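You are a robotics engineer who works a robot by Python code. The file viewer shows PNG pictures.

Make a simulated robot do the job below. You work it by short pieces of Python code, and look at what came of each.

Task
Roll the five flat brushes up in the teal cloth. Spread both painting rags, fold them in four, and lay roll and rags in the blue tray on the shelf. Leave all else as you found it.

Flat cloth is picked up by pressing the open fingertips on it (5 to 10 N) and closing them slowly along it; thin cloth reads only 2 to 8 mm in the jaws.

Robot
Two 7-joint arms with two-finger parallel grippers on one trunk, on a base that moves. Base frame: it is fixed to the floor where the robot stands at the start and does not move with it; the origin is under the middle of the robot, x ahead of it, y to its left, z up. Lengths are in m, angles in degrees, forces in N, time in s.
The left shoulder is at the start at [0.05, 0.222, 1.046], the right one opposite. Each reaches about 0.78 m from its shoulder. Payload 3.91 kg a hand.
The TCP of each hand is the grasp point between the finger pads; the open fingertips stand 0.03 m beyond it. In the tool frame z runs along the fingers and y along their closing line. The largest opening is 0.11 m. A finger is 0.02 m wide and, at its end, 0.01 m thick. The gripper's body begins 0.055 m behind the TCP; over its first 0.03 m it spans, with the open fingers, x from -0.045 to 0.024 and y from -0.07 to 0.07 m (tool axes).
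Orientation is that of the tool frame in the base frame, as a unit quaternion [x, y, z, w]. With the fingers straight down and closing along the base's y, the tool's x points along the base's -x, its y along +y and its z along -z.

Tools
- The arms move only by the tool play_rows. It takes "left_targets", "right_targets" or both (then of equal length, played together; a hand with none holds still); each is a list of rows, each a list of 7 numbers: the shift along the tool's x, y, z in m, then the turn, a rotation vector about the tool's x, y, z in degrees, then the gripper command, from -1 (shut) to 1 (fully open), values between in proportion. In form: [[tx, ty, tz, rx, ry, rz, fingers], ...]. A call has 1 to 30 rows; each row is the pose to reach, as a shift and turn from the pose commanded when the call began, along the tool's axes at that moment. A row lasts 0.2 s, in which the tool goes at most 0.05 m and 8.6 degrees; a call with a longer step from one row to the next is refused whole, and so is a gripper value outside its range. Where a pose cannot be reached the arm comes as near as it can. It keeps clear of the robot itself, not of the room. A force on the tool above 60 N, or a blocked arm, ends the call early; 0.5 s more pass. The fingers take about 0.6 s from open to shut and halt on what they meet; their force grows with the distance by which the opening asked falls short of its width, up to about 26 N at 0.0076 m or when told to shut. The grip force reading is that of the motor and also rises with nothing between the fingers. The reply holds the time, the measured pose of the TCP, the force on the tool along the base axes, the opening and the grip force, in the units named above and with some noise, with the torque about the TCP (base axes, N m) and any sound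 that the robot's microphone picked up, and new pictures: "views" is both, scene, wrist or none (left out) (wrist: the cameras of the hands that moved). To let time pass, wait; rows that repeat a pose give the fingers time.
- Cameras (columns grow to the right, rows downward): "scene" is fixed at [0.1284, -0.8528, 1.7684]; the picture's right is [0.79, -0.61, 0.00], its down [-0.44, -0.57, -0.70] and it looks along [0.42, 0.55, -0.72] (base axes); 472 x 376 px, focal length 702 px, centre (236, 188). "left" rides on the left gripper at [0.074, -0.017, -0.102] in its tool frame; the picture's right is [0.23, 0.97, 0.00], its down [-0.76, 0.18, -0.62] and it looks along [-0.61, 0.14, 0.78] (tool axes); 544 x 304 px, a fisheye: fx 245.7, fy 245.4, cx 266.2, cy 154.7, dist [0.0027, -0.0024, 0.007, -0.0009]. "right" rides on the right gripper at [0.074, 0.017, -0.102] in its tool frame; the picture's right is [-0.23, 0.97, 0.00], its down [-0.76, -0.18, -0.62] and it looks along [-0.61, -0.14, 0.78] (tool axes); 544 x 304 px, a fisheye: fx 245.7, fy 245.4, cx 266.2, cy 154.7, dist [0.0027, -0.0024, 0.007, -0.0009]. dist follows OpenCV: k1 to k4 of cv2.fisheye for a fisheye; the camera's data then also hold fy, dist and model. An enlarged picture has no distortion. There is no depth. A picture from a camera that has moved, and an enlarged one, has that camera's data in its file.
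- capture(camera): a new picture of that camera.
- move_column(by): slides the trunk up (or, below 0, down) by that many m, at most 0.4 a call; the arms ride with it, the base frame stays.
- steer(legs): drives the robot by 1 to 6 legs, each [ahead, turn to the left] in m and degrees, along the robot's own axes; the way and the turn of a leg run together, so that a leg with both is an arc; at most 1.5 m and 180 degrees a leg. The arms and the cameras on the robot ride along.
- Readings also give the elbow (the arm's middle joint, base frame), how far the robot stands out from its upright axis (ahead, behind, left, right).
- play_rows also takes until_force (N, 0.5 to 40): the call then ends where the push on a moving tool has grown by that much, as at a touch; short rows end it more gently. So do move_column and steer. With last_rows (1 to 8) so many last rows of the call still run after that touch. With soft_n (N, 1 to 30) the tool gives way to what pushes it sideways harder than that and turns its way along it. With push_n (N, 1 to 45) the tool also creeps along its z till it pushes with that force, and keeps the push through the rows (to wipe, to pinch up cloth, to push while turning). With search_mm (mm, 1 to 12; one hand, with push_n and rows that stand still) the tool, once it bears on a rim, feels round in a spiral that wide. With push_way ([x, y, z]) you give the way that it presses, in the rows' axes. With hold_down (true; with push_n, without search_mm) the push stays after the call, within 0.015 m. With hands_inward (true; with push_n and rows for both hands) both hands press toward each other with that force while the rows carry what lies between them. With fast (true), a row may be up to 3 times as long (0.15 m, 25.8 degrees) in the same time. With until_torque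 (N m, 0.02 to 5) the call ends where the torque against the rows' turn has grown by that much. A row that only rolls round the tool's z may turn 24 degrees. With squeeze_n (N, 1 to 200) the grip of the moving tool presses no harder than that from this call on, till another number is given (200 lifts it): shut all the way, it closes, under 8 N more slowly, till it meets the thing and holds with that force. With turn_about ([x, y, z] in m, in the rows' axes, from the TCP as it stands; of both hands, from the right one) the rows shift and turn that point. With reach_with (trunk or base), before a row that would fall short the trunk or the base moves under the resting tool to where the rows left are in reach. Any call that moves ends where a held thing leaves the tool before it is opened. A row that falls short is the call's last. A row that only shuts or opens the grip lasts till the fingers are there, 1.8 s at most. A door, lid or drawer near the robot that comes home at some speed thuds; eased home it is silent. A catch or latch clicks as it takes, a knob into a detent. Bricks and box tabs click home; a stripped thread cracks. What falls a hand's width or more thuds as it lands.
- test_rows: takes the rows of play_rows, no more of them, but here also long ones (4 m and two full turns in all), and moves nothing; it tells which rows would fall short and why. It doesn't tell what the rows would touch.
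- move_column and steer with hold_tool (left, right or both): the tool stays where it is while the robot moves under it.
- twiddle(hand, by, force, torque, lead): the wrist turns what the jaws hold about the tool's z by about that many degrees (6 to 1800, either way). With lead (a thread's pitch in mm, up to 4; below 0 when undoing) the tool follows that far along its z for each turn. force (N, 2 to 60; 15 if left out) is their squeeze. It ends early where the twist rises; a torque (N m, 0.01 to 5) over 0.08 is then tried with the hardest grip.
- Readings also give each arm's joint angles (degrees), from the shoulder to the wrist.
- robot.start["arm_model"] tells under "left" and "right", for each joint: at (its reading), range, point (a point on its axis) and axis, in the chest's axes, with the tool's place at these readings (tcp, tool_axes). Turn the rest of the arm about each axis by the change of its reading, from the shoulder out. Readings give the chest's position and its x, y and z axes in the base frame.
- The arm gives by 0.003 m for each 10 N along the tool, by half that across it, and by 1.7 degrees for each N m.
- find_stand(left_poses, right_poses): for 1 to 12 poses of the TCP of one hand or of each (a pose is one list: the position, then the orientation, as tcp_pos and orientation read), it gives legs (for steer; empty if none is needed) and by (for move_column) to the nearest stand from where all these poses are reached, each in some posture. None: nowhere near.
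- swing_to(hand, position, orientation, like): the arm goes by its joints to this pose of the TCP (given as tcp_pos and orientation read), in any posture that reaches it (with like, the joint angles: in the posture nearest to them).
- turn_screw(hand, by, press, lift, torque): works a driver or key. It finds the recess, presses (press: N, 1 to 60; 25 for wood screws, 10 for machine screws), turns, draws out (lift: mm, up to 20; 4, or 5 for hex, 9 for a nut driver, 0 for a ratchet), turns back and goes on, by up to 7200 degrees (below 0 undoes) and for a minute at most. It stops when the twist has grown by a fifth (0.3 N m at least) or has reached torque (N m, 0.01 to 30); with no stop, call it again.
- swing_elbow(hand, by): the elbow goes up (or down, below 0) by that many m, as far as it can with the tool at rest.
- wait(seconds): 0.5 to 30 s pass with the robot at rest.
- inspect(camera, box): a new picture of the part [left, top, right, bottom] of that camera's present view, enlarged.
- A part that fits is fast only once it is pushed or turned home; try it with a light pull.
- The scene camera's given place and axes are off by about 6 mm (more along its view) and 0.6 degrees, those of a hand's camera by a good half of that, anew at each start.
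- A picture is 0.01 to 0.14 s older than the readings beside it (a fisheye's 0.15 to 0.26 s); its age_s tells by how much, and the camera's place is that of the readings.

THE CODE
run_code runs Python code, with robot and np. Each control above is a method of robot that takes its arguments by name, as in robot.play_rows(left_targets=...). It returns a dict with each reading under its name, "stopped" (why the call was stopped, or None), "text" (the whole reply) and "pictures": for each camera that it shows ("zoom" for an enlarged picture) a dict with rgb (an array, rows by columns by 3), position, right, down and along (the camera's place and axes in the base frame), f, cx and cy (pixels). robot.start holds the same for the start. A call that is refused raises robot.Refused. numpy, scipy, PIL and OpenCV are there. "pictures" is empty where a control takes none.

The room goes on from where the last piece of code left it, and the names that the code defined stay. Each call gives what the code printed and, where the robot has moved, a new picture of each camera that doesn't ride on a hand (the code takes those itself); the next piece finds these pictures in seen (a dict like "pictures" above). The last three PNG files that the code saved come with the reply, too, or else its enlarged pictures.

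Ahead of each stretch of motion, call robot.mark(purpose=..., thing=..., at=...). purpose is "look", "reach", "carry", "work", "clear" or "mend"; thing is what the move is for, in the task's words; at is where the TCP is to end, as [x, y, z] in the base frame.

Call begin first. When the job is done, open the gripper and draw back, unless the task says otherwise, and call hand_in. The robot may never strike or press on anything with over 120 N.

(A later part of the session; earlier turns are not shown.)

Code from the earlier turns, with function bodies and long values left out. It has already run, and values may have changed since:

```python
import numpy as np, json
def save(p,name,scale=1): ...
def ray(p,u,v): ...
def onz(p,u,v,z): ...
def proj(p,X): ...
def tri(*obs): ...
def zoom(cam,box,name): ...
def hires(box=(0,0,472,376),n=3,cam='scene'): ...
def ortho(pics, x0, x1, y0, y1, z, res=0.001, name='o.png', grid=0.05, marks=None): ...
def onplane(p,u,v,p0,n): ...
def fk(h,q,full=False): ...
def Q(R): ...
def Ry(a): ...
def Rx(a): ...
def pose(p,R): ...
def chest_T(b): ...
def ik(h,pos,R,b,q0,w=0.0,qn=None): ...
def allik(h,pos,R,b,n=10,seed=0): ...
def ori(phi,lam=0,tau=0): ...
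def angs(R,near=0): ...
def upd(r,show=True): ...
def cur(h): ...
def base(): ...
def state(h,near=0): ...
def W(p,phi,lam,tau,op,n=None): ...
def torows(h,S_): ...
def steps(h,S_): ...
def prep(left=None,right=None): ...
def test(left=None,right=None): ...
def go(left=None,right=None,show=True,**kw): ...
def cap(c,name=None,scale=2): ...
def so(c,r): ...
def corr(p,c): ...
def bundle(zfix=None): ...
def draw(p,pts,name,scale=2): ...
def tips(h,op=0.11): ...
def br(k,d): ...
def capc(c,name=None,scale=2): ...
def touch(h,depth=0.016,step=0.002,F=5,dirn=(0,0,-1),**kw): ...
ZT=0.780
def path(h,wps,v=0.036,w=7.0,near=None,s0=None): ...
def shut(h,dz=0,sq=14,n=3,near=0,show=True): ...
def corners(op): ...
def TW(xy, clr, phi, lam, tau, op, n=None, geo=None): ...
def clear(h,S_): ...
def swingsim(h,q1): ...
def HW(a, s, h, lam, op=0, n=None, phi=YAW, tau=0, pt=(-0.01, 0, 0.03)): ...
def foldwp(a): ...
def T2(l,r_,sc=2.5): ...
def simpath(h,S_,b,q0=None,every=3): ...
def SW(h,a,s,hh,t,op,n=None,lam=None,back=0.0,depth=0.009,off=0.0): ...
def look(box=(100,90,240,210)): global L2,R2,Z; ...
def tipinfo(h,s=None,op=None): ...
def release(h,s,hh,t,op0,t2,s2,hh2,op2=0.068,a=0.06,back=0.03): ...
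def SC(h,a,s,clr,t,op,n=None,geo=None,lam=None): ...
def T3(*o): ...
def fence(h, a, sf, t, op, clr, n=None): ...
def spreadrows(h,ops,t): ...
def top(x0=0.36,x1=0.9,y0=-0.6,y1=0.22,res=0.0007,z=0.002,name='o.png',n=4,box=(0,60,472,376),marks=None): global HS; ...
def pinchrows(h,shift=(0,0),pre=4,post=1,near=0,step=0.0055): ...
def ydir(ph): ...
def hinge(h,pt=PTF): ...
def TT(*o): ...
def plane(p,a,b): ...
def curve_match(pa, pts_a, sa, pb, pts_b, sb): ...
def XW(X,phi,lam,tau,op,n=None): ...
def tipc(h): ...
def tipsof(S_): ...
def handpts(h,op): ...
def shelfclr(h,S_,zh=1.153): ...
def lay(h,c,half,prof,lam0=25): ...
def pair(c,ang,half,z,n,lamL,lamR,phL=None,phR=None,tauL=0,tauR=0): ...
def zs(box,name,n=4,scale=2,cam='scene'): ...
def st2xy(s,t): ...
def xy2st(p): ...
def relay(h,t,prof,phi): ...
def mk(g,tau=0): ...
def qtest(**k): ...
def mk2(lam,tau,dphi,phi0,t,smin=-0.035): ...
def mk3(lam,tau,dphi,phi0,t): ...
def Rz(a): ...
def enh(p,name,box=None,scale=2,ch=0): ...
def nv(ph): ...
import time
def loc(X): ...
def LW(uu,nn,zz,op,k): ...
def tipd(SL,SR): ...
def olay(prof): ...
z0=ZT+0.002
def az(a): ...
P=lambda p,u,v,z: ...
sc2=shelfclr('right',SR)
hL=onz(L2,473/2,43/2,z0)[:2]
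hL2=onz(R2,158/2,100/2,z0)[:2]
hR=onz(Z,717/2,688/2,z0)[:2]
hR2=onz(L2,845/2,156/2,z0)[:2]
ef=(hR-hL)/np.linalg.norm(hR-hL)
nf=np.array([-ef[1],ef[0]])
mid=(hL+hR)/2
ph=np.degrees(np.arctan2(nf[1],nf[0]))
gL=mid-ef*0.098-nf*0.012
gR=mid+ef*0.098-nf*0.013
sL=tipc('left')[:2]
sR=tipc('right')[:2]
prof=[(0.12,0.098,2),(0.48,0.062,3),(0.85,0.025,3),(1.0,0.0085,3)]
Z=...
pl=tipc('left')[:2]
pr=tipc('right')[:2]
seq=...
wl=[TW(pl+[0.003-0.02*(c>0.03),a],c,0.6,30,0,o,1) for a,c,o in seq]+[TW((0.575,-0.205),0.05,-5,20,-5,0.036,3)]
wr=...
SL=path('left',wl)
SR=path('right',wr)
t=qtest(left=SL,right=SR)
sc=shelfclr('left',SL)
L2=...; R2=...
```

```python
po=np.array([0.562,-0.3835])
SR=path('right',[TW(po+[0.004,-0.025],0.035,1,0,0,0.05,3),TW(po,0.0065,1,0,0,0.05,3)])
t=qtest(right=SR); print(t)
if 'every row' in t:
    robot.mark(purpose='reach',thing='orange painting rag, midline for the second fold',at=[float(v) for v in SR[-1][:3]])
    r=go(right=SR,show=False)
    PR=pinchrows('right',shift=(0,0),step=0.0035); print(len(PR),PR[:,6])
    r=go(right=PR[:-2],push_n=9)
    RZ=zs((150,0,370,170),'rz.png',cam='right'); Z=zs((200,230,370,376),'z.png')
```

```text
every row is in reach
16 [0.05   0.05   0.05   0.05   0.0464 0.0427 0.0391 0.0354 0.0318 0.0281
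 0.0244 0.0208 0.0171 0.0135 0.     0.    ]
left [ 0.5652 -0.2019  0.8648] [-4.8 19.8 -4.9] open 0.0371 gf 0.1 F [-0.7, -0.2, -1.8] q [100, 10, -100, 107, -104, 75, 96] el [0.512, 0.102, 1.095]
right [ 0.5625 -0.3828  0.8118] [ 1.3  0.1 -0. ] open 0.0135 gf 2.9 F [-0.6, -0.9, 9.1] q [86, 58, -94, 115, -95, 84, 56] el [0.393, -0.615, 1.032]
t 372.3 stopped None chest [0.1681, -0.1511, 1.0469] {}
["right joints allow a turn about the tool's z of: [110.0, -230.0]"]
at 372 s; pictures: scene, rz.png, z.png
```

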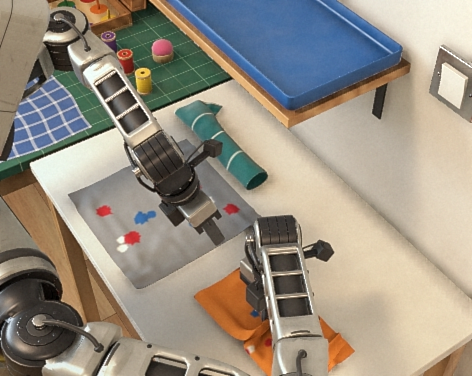

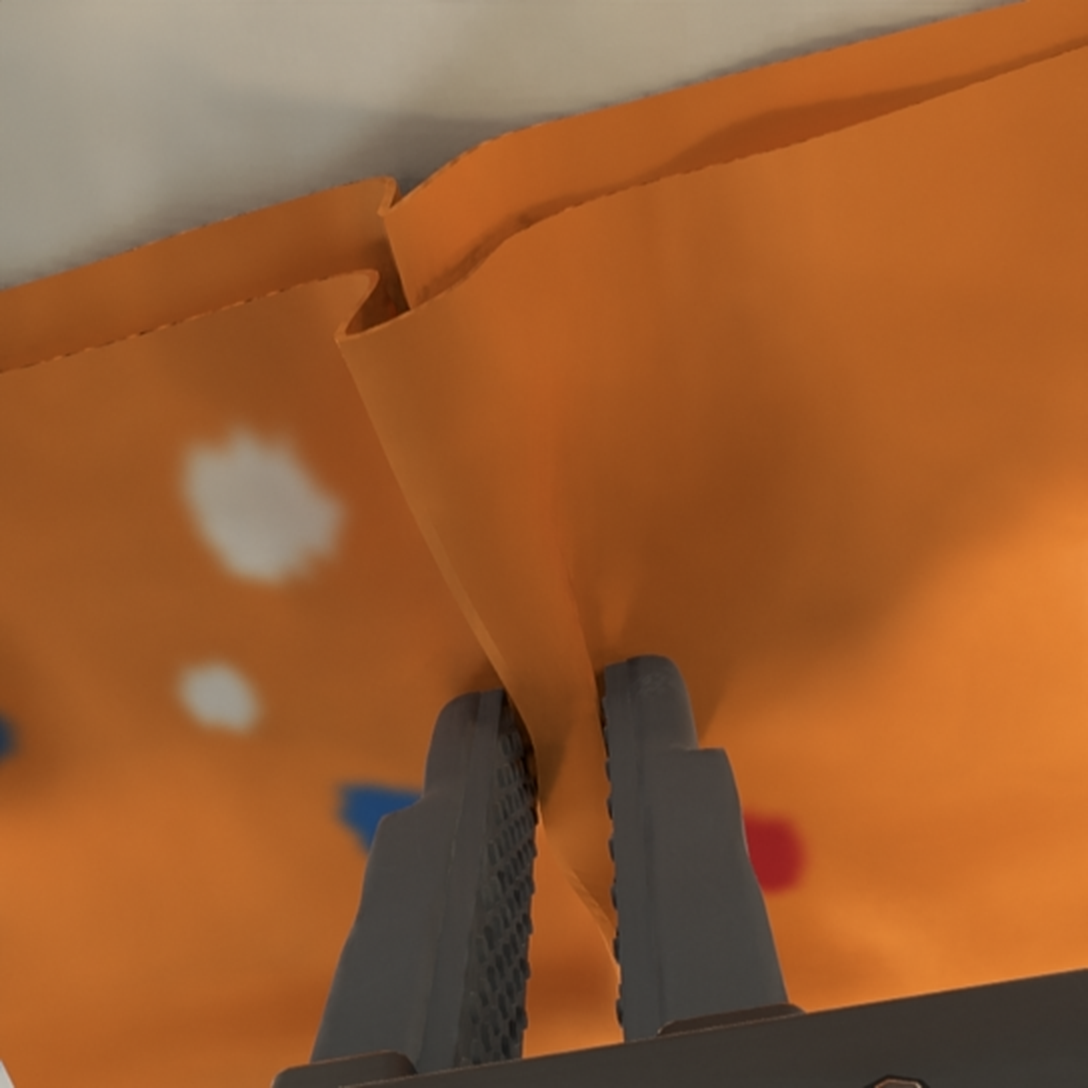

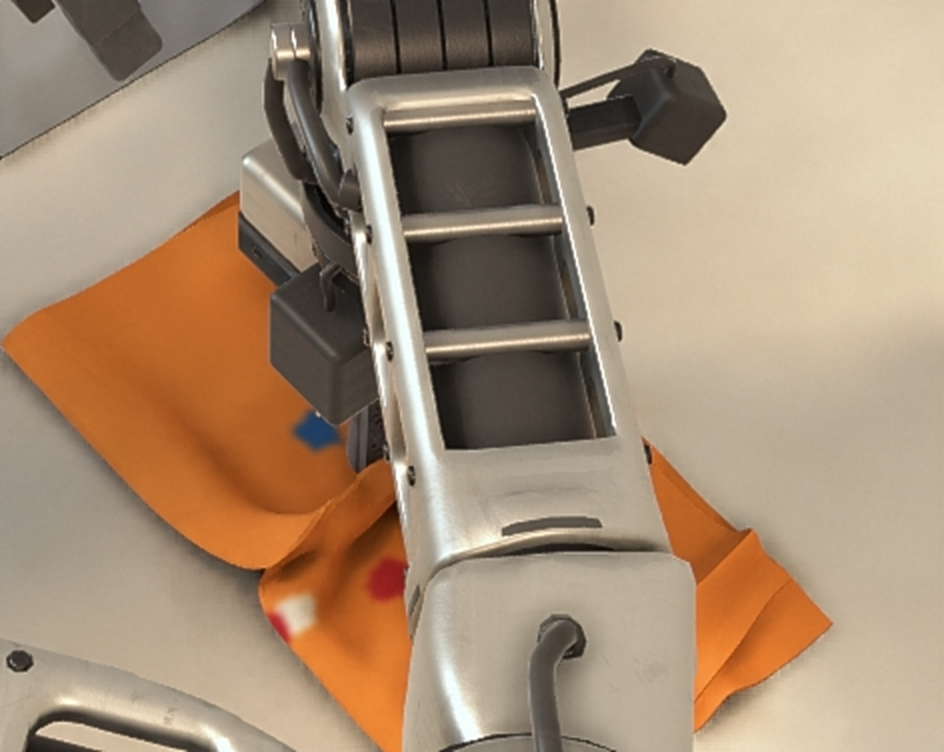

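```python
r=go(right=PR[-2:],push_n=9,squeeze_n=26)
RZ=zs((150,0,370,170),'rz0.png',cam='right',scale=1)
if r['right_opening']<0.0065:
    robot.mark(purpose='work',thing='orange painting rag, second fold',at=[0.562,-0.3835,0.96])
    SR=path('right',[TW(po,0.035,1,0,0,0,3)])
    r=go(right=SR)
    RZ=zs((150,0,370,170),'rz.png',cam='right'); LZ=zs((280,30,500,210),'lz.png',cam='left')
```

```text
left [ 0.5654 -0.2019  0.8647] [-4.8 19.8 -4.9] open 0.0371 gf 0.2 F [-0.7, 0.0, -1.8] q [100, 10, -100, 107, -104, 75, 96] el [0.512, 0.102, 1.095]
right [ 0.5621 -0.3837  0.812 ] [ 0.9 -0.3 -0.2] open 0.0077 gf 24.9 F [-0.9, 0.0, 6.8] q [86, 58, -94, 115, -95, 85, 57] el [0.393, -0.615, 1.032]
t 372.9 stopped None chest [0.1683, -0.1511, 1.0468] {}
["right joints allow a turn about the tool's z of: [110.0, -230.0]"]
at 373 s; pictures: scene, rz0.png
```

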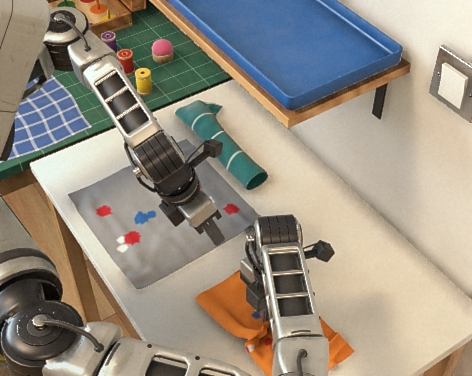

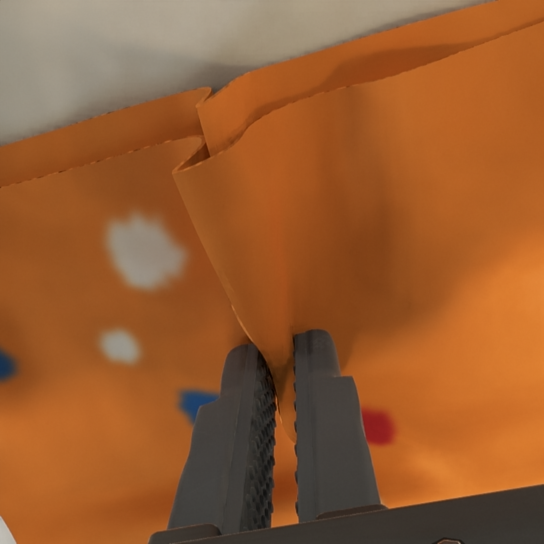

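```python
robot.mark(purpose='mend',thing='orange painting rag, midline pinched again',at=[0.562,-0.3795,0.812])
sr=state('right')
r=go(right=np.array([np.r_[sr[:6],o] for o in (0.014,0.022,0.030)]),push_n=6,show=False)
sr=state('right'); yv=az(91)
up=sr[:3]+[0,0,0.006]
r=go(right=np.array([np.r_[up,sr[3:6],0.030],np.r_[up[:2]+yv*0.004,up[2]-0.001,sr[3:6],0.038]]),show=False)
PR=pinchrows('right',shift=(0,0),step=0.0035); print(len(PR),PR[:,6],r['right_opening'])
r=go(right=PR[:-2],push_n=9)
RZ=zs((150,0,370,170),'rz0.png',cam='right',scale=1)
r=go(right=PR[-2:],push_n=9,squeeze_n=26)
RZ=zs((150,0,370,170),'rz.png',cam='right',scale=1)
```

```text
13 [0.038  0.038  0.038  0.038  0.0345 0.031  0.0275 0.024  0.0205 0.017
 0.0135 0.     0.    ] 0.0382
left [ 0.5654 -0.2019  0.8646] [-4.8 19.8 -4.9] open 0.0371 gf 0.1 F [-0.9, -0.5, -1.0] q [100, 10, -100, 107, -104, 75, 96] el [0.512, 0.102, 1.095]
right [ 0.5618 -0.38    0.8118] [ 0.9 -0.3 -0.1] open 0.0133 gf 2.2 F [-2.3, -0.6, 9.5] q [85, 57, -93, 115, -95, 85, 57] el [0.395, -0.613, 1.031]
t 378.8 stopped None chest [0.1683, -0.1511, 1.0468] {}
["right joints allow a turn about the tool's z of: [110.0, -230.0]"]
left [ 0.5653 -0.2019  0.8648] [-4.8 19.8 -4.9] open 0.0371 gf 0.1 F [-1.1, -0.4, -1.0] q [100, 10, -100, 107, -104, 75, 96] el [0.512, 0.102, 1.095]
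right [ 0.561  -0.3805  0.8121] [ 1.  -0.2 -0.7] open 0.0085 gf 25.5 F [-1.7, 0.1, 8.7] q [85, 57, -93, 115, -96, 85, 58] el [0.396, -0.613, 1.031]
t 379.7 stopped None chest [0.1682, -0.1511, 1.0468] {}
["right joints allow a turn about the tool's z of: [110.0, -230.0]"]
at 380 s; pictures: scene, rz0.png, rz.png
```

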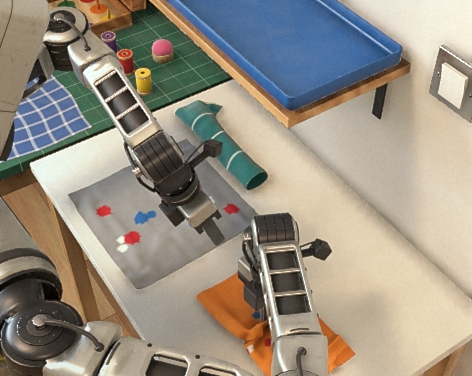

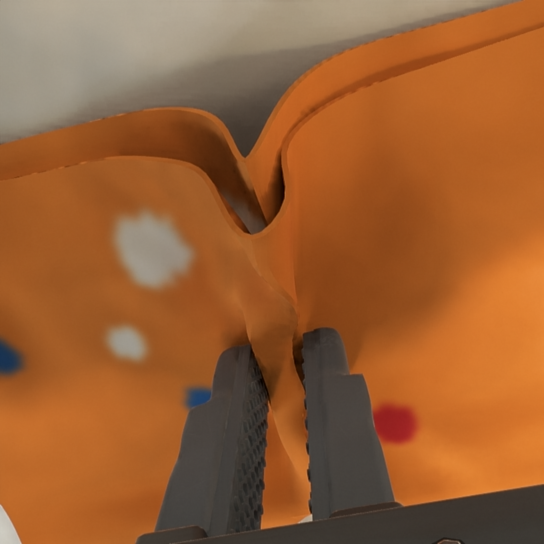

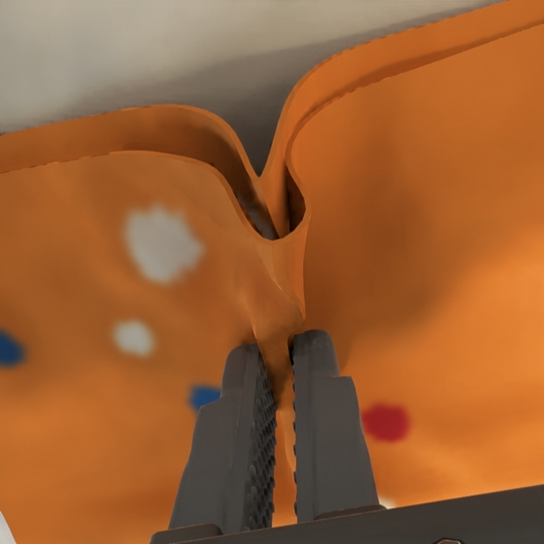

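```python
robot.mark(purpose='work',thing='orange painting rag, second fold',at=[0.561,-0.3805,0.96])
po=tipc('right')[:2]
SR=path('right',[TW(po,0.045,1,0,0,0,3)])
r=go(right=SR)
RZ=zs((150,0,370,170),'rz.png',cam='right'); LZ=zs((280,30,500,210),'lz.png',cam='left')
```

```text
left [ 0.5657 -0.2022  0.8647] [-4.8 19.8 -4.8] open 0.0371 gf 0.0 F [-1.3, -0.5, -1.3] q [100, 10, -100, 107, -104, 75, 96] el [0.512, 0.102, 1.096]
right [ 0.5599 -0.3819  0.8503] [ 1.1 -0.3 -0.1] open 0.0032 gf 26.0 F [-1.0, -0.8, -2.9] q [89, 58, -90, 116, -91, 90, 57] el [0.392, -0.616, 1.044]
t 380.9 stopped None chest [0.1687, -0.1515, 1.0468] {}
["right joints allow a turn about the tool's z of: [110.0, -230.0]"]
at 381 s; pictures: scene, rz.png, lz.png
```

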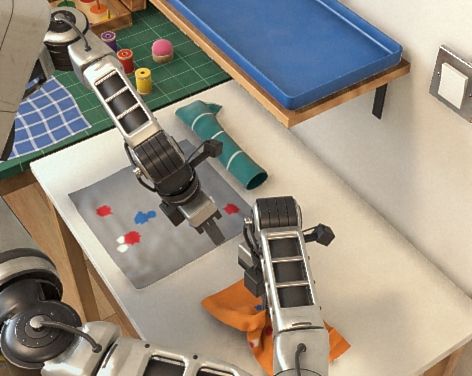

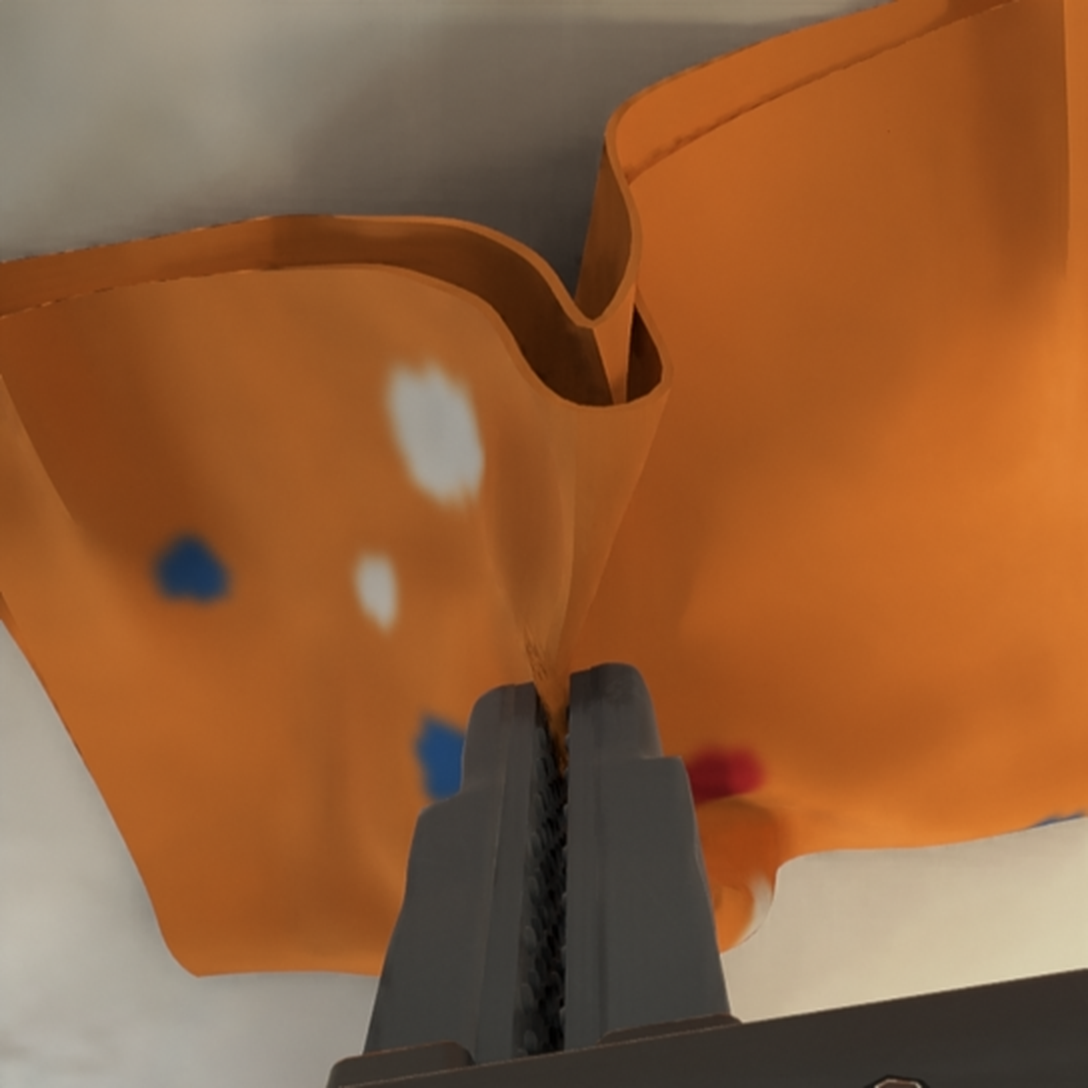

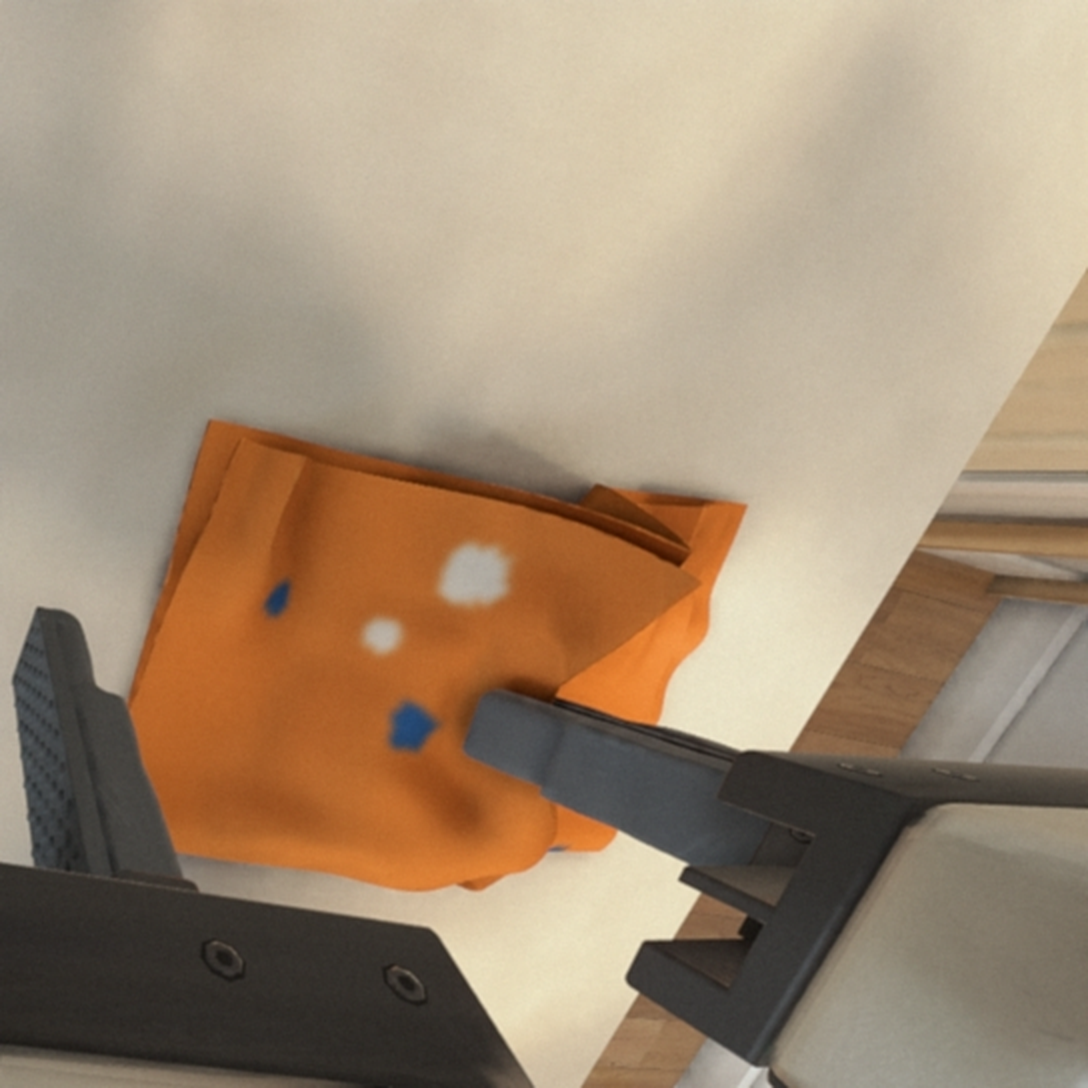

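```python
SR=path('right',[TW(po+[0,-0.02],0.10,1,0,0,0,2),TW(po+[0,-0.06],0.14,0,0,0,0,3)])
t=qtest(right=SR); print(t)
if 'every row' in t:
    r=go(right=SR); time.sleep(0.7)
    RZ=zs((150,0,370,170),'rz.png',cam='right'); LZ=zs((330,60,530,240),'lz.png',cam='left')
```

```text
every row is in reach
left [ 0.5657 -0.2021  0.8645] [-4.8 19.8 -4.9] open 0.0371 gf 0.0 F [-1.2, -0.4, -1.3] q [100, 10, -100, 107, -104, 75, 96] el [0.512, 0.102, 1.095]
right [ 0.5609 -0.4418  0.95  ] [0.1 0.1 0.3] open 0.0032 gf 25.8 F [-1.8, -1.4, -1.9] q [98, 65, -82, 112, -80, 103, 48] el [0.358, -0.636, 1.071]
t 382.5 stopped None chest [0.1687, -0.1514, 1.0468] {}
["right joints allow a turn about the tool's z of: [120.0, -220.0]"]
at 384 s; pictures: scene, rz.png, lz.png
```

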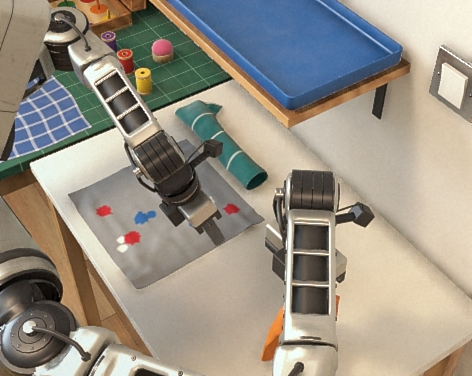

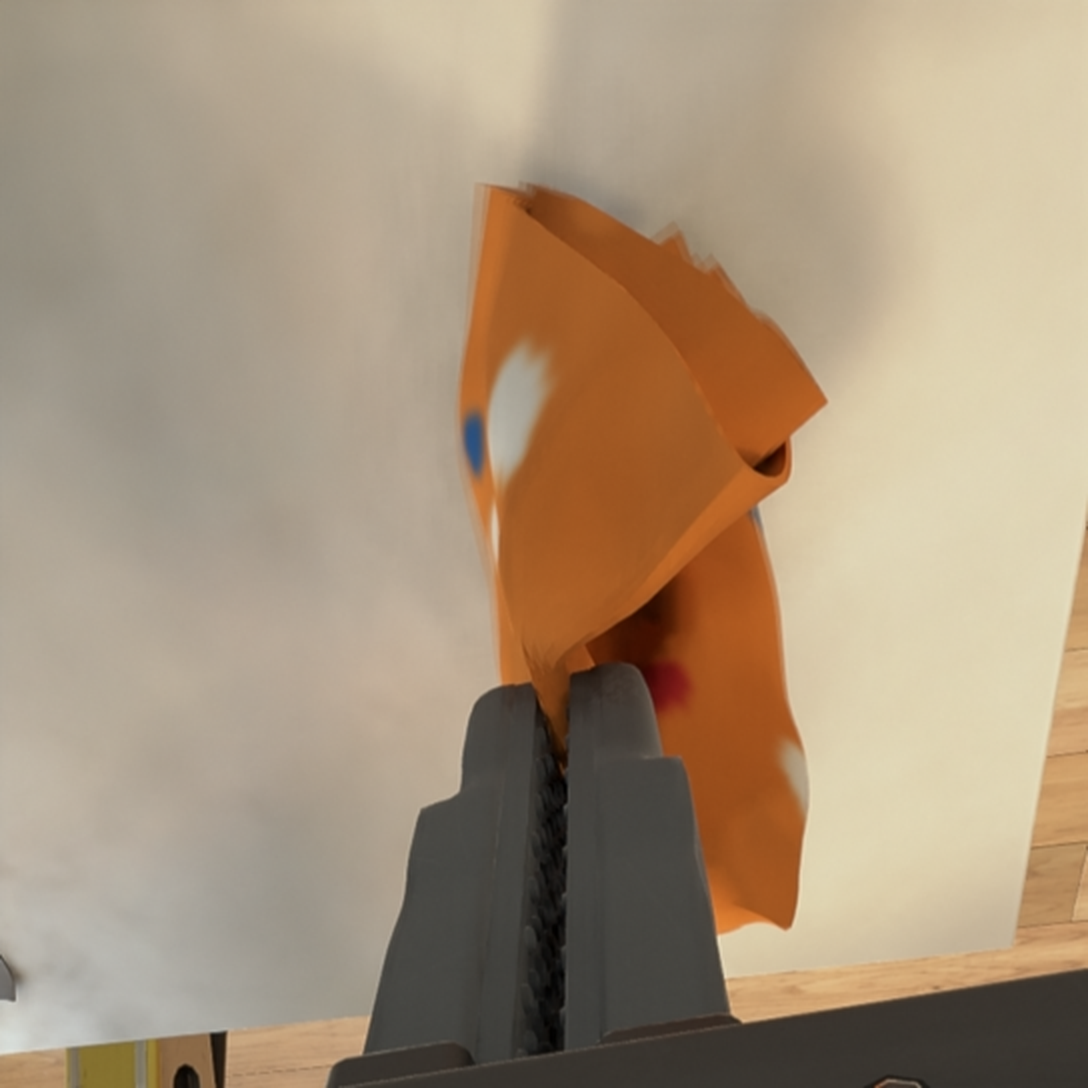

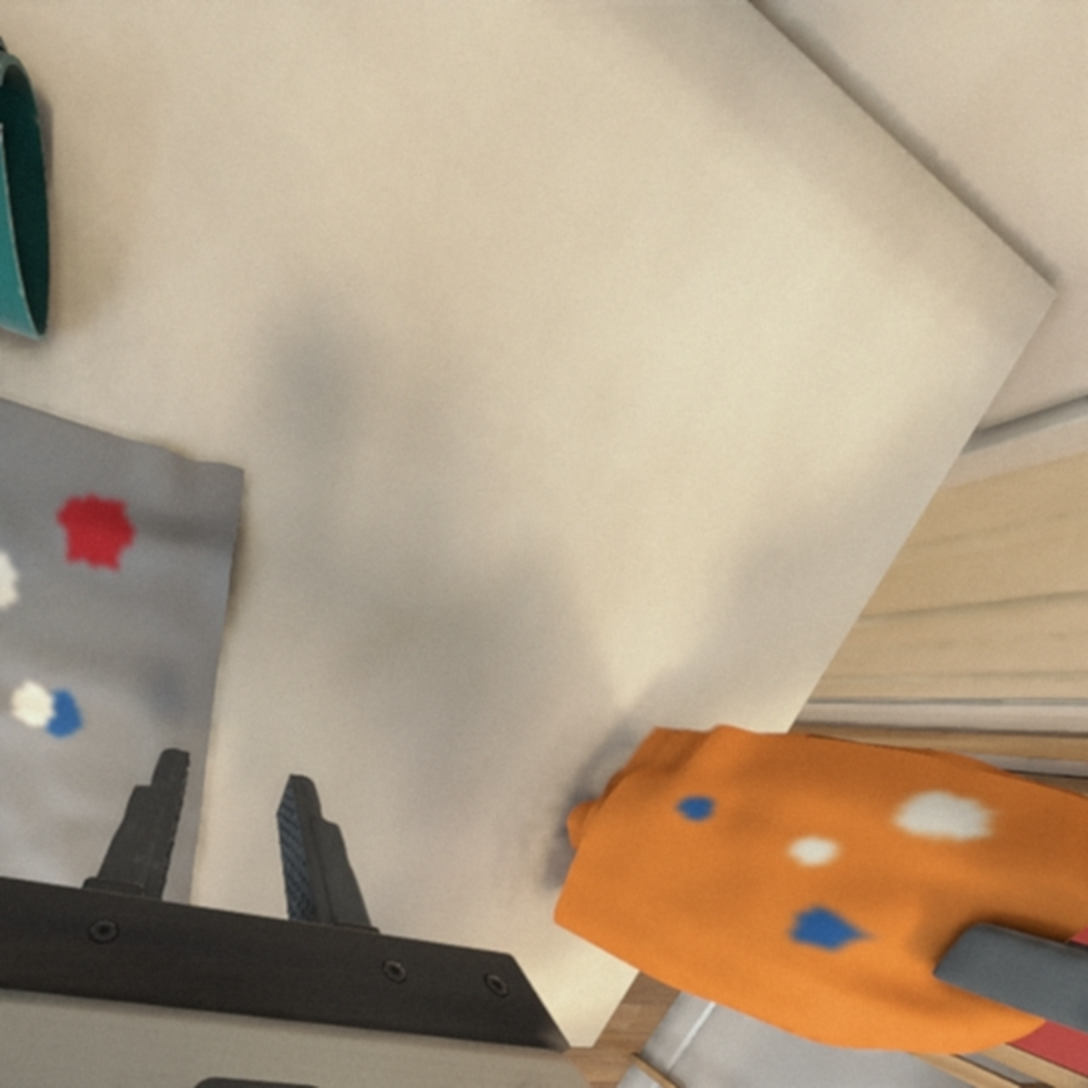

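```python
import time
print(state('right',0), state('left',0))
ps=capc('scene','s.png',2)
pr=capc('right','r.png',2)
pl=capc('left','l.png',2)
```

```text
[ 0.5609 -0.4418  0.95    0.1149  0.1149  0.3437  0.    ] [ 0.5657 -0.2021  0.8645 -4.8079 19.8082 -4.8652  0.036 ]
at 385 s; pictures: s.png, r.png, l.png
```

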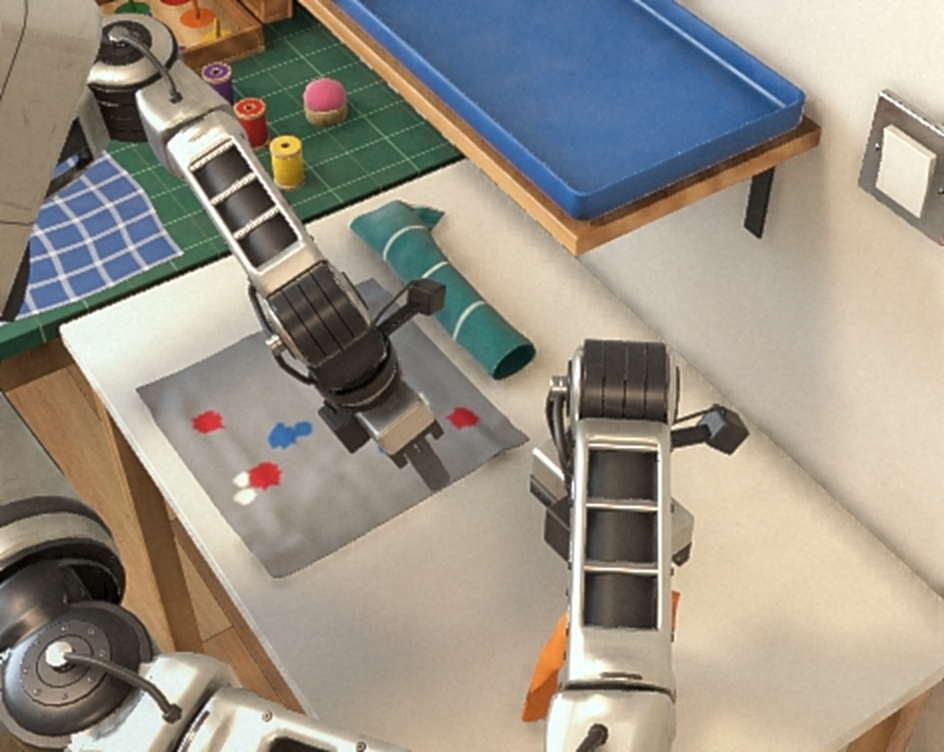

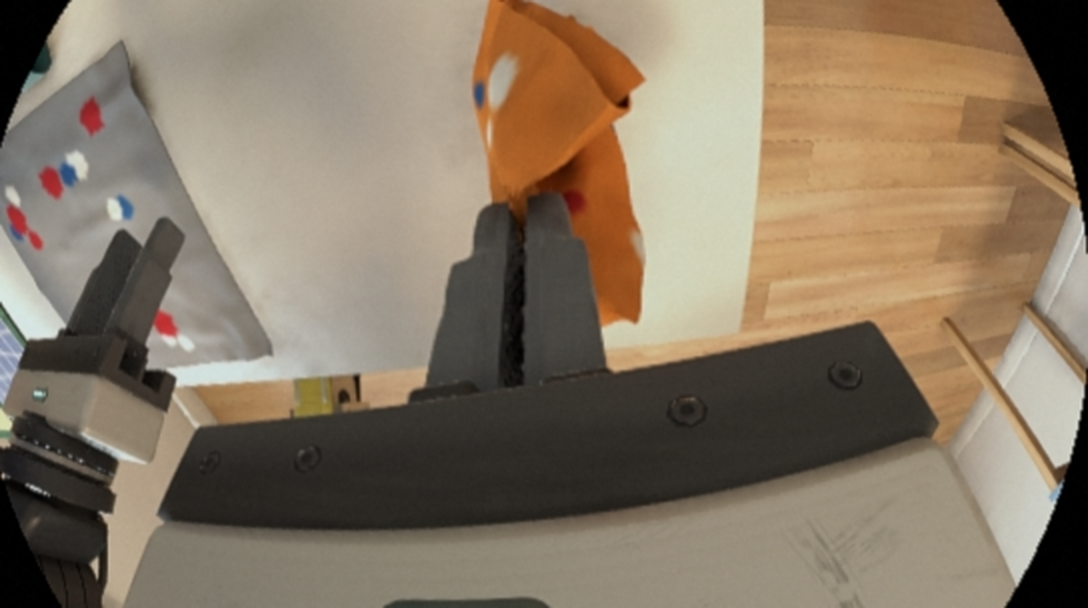

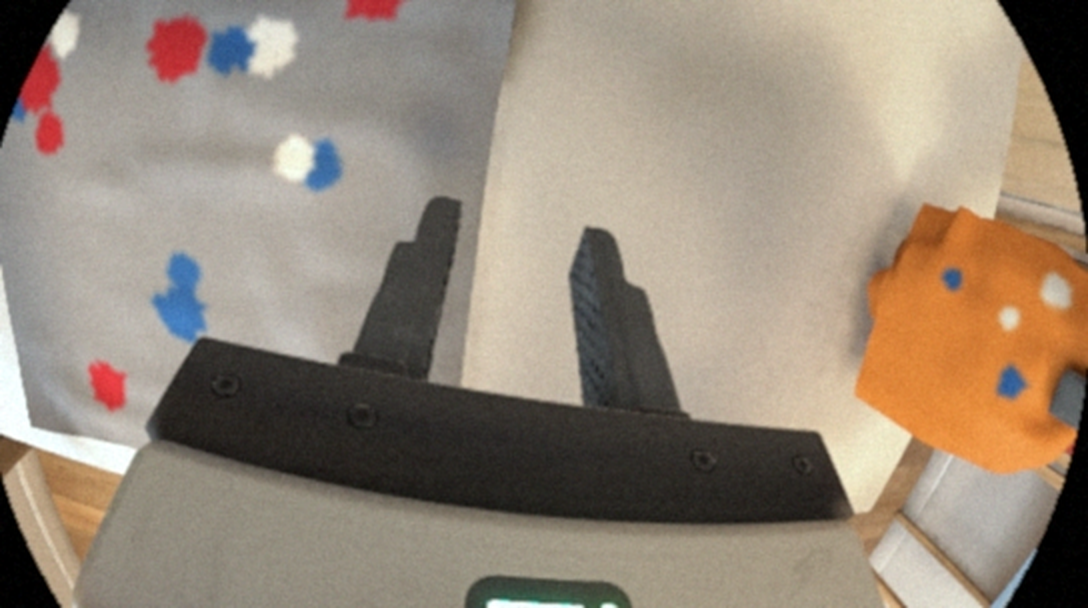

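```python
a=zs((200,0,380,170),'a.png',3,2,'right')
b=zs((410,80,544,260),'b.png',3,2,'left')
print(a['rgb'].shape,b['rgb'].shape)
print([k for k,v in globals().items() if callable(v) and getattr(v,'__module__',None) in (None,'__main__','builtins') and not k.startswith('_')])
```

```text
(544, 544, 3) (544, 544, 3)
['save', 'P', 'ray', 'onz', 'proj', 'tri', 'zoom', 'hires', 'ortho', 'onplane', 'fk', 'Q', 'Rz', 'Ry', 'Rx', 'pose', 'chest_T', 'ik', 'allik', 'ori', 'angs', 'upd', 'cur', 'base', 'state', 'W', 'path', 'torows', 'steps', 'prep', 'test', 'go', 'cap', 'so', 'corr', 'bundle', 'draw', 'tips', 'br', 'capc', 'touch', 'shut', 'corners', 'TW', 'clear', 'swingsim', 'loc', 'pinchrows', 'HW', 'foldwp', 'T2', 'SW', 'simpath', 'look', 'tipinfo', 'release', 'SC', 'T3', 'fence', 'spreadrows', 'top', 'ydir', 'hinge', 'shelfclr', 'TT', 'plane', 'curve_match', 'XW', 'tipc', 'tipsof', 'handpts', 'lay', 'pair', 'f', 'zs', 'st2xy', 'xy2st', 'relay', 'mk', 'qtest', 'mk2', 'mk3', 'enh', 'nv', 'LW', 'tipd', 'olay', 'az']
at 385 s; pictures: a.png, b.png
```

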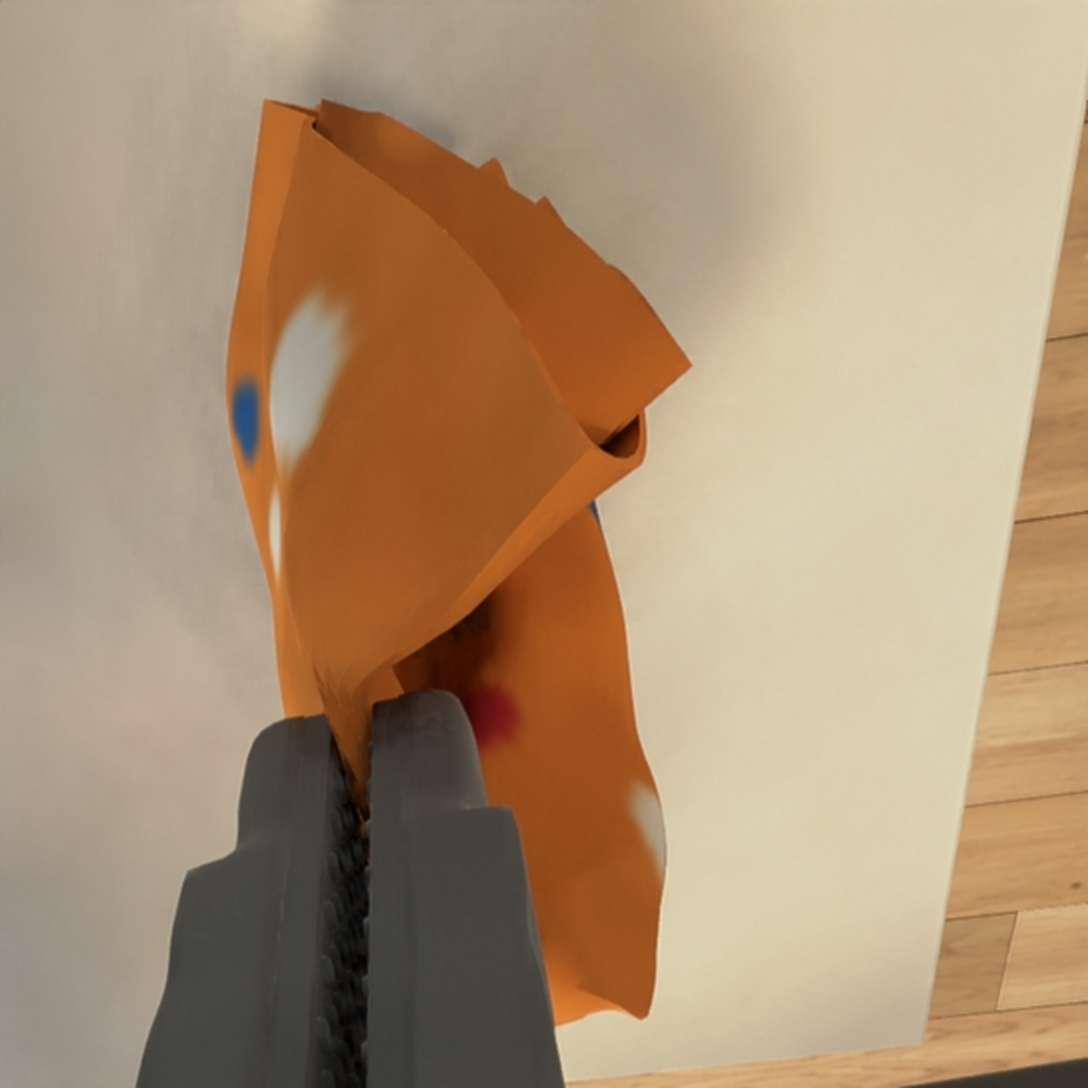

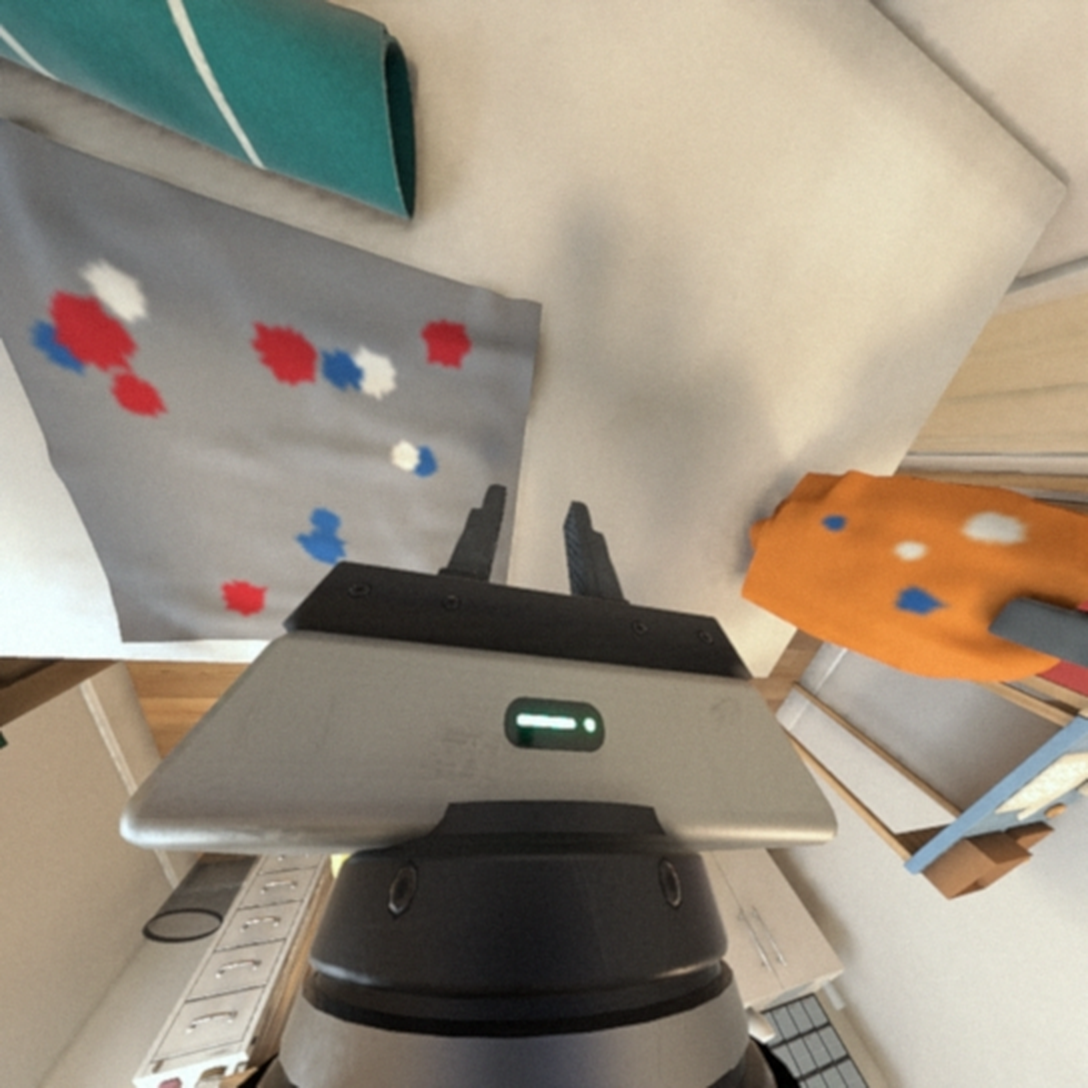

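```python
def h2(x,y,h): return [x,y,ZT+h]
SR=path('right',[XW(h2(0.561,-0.428,0.120),0,0,-6,0,3),XW(h2(0.561,-0.388,0.088),0,0,-18,0,3),XW(h2(0.561,-0.335,0.056),0,0,-30,0,3),XW(h2(0.561,-0.285,0.03),0,0,-36,0,4)],near=0)
Lm=np.array([0.5755,0.0755]); Rm=np.array([0.5605,-0.197]); dm=(Lm-Rm)/np.linalg.norm(Lm-Rm); print(dm,np.degrees(np.arctan2(dm[1],dm[0])))
SL=path('left',[TW(Lm-dm*0.02+[0,-0.05],0.075,-65,15,0,0.036,8),TW(Lm-dm*0.02,0.055,-93.2,12,0,0.036,5)],near=0)
print(len(SL),len(SR)); print(qtest(left=SL,right=SR)); print(tipd(SL,SR))
```

```text
[0.055  0.9985] 86.84928358673226
13 13
every row is in reach
[0.278, 0.303, 0.325, 0.342, 0.352, 0.359, 0.361, 0.358, 0.355, 0.353, 0.351, 0.347, 0.342]
at 385 s; pictures: scene
```

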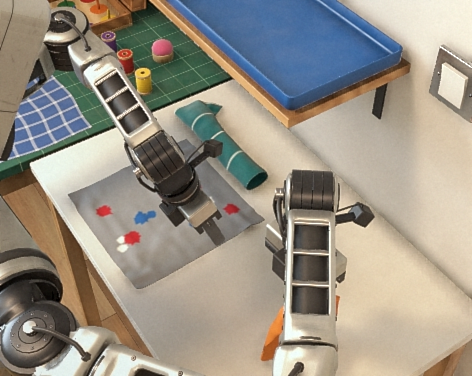

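```python
robot.mark(purpose='work',thing='orange painting rag (lay it down folded in four)',at=list(map(float,SR[-1,:3])))
r=go(left=SL,right=SR)
ps=zs((180,170,400,376),'s.png',3,2)
pr=capc('right','r.png',2)
pl=capc('left','l.png',2)
```

```text
left [0.5752 0.0614 0.8666] [-93.4  11.7  -0.1] open 0.0371 gf 0.0 F [-0.3, 0.4, -1.0] q [99, 59, -99, 112, -79, 78, -42] el [0.387, 0.316, 1.069]
right [ 0.5611 -0.2672  0.8327] [ -0.2  -0.2 -36.1] open 0.0031 gf 26.3 F [-1.3, -1.2, -0.1] q [102, 11, -116, 99, -84, 102, 83] el [0.508, -0.414, 1.102]
t 387.8 stopped None chest [0.1687, -0.1516, 1.0465] {}
["left joints allow a turn about the tool's z of: [130.0, -210.0]", "right joints allow a turn about the tool's z of: [90.0, -250.0]"]
at 388 s; pictures: scene, s.png, r.png, l.png
```

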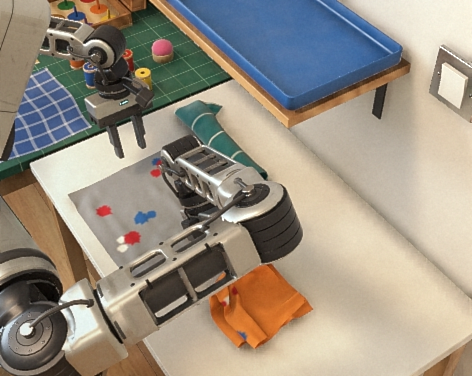

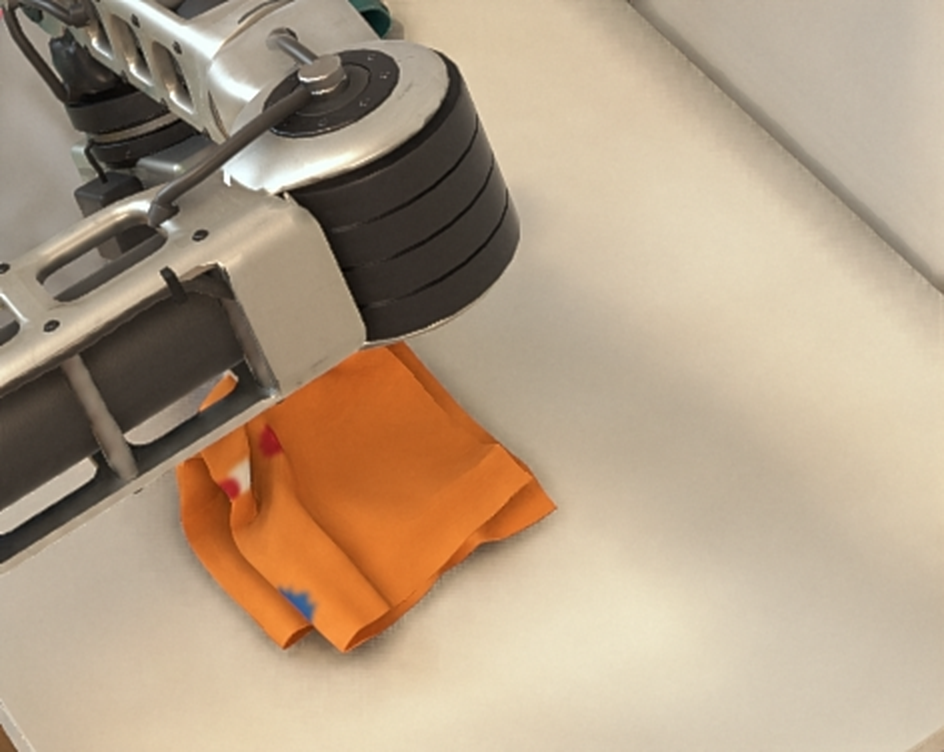

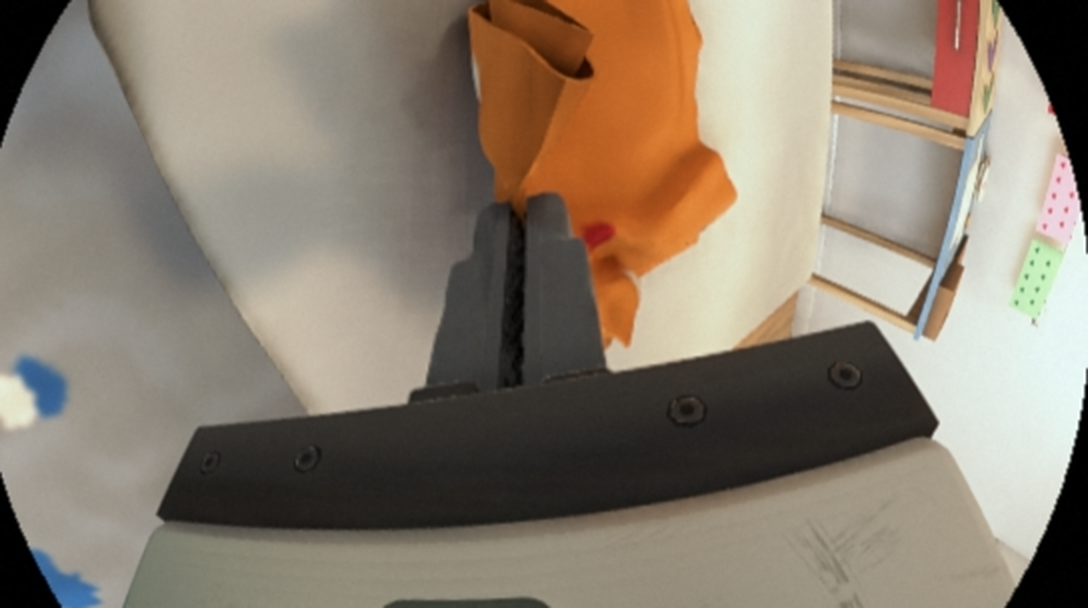

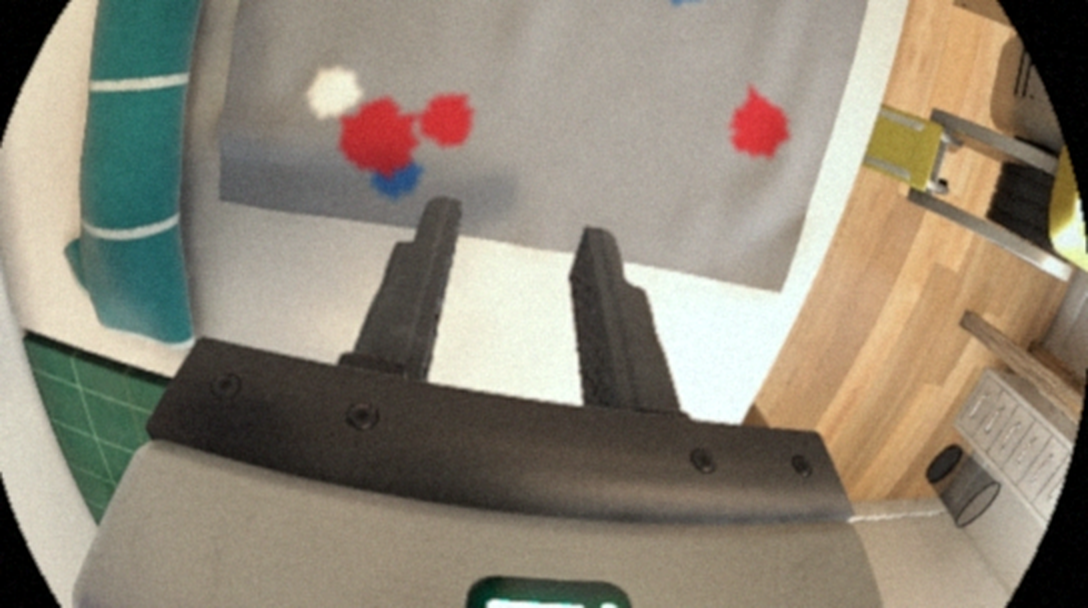

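```python
print(state('right',0).round(4), state('left',-93).round(4), tipc('right').round(4))
a=zs((200,0,400,190),'a.png',3,2,'right')
o=top(0.42,0.72,-0.48,-0.18,res=0.0003,name='o.png',box=(190,230,340,370))
```

```text
[  0.5611  -0.2672   0.8327  -0.1817  -0.1817 -36.1093   0.    ] [  0.5752   0.0614   0.8666 -93.3531  11.6915  -0.1453   0.036 ] [ 0.5609 -0.2849  0.8085]
at 388 s; pictures: a.png, o.png
```

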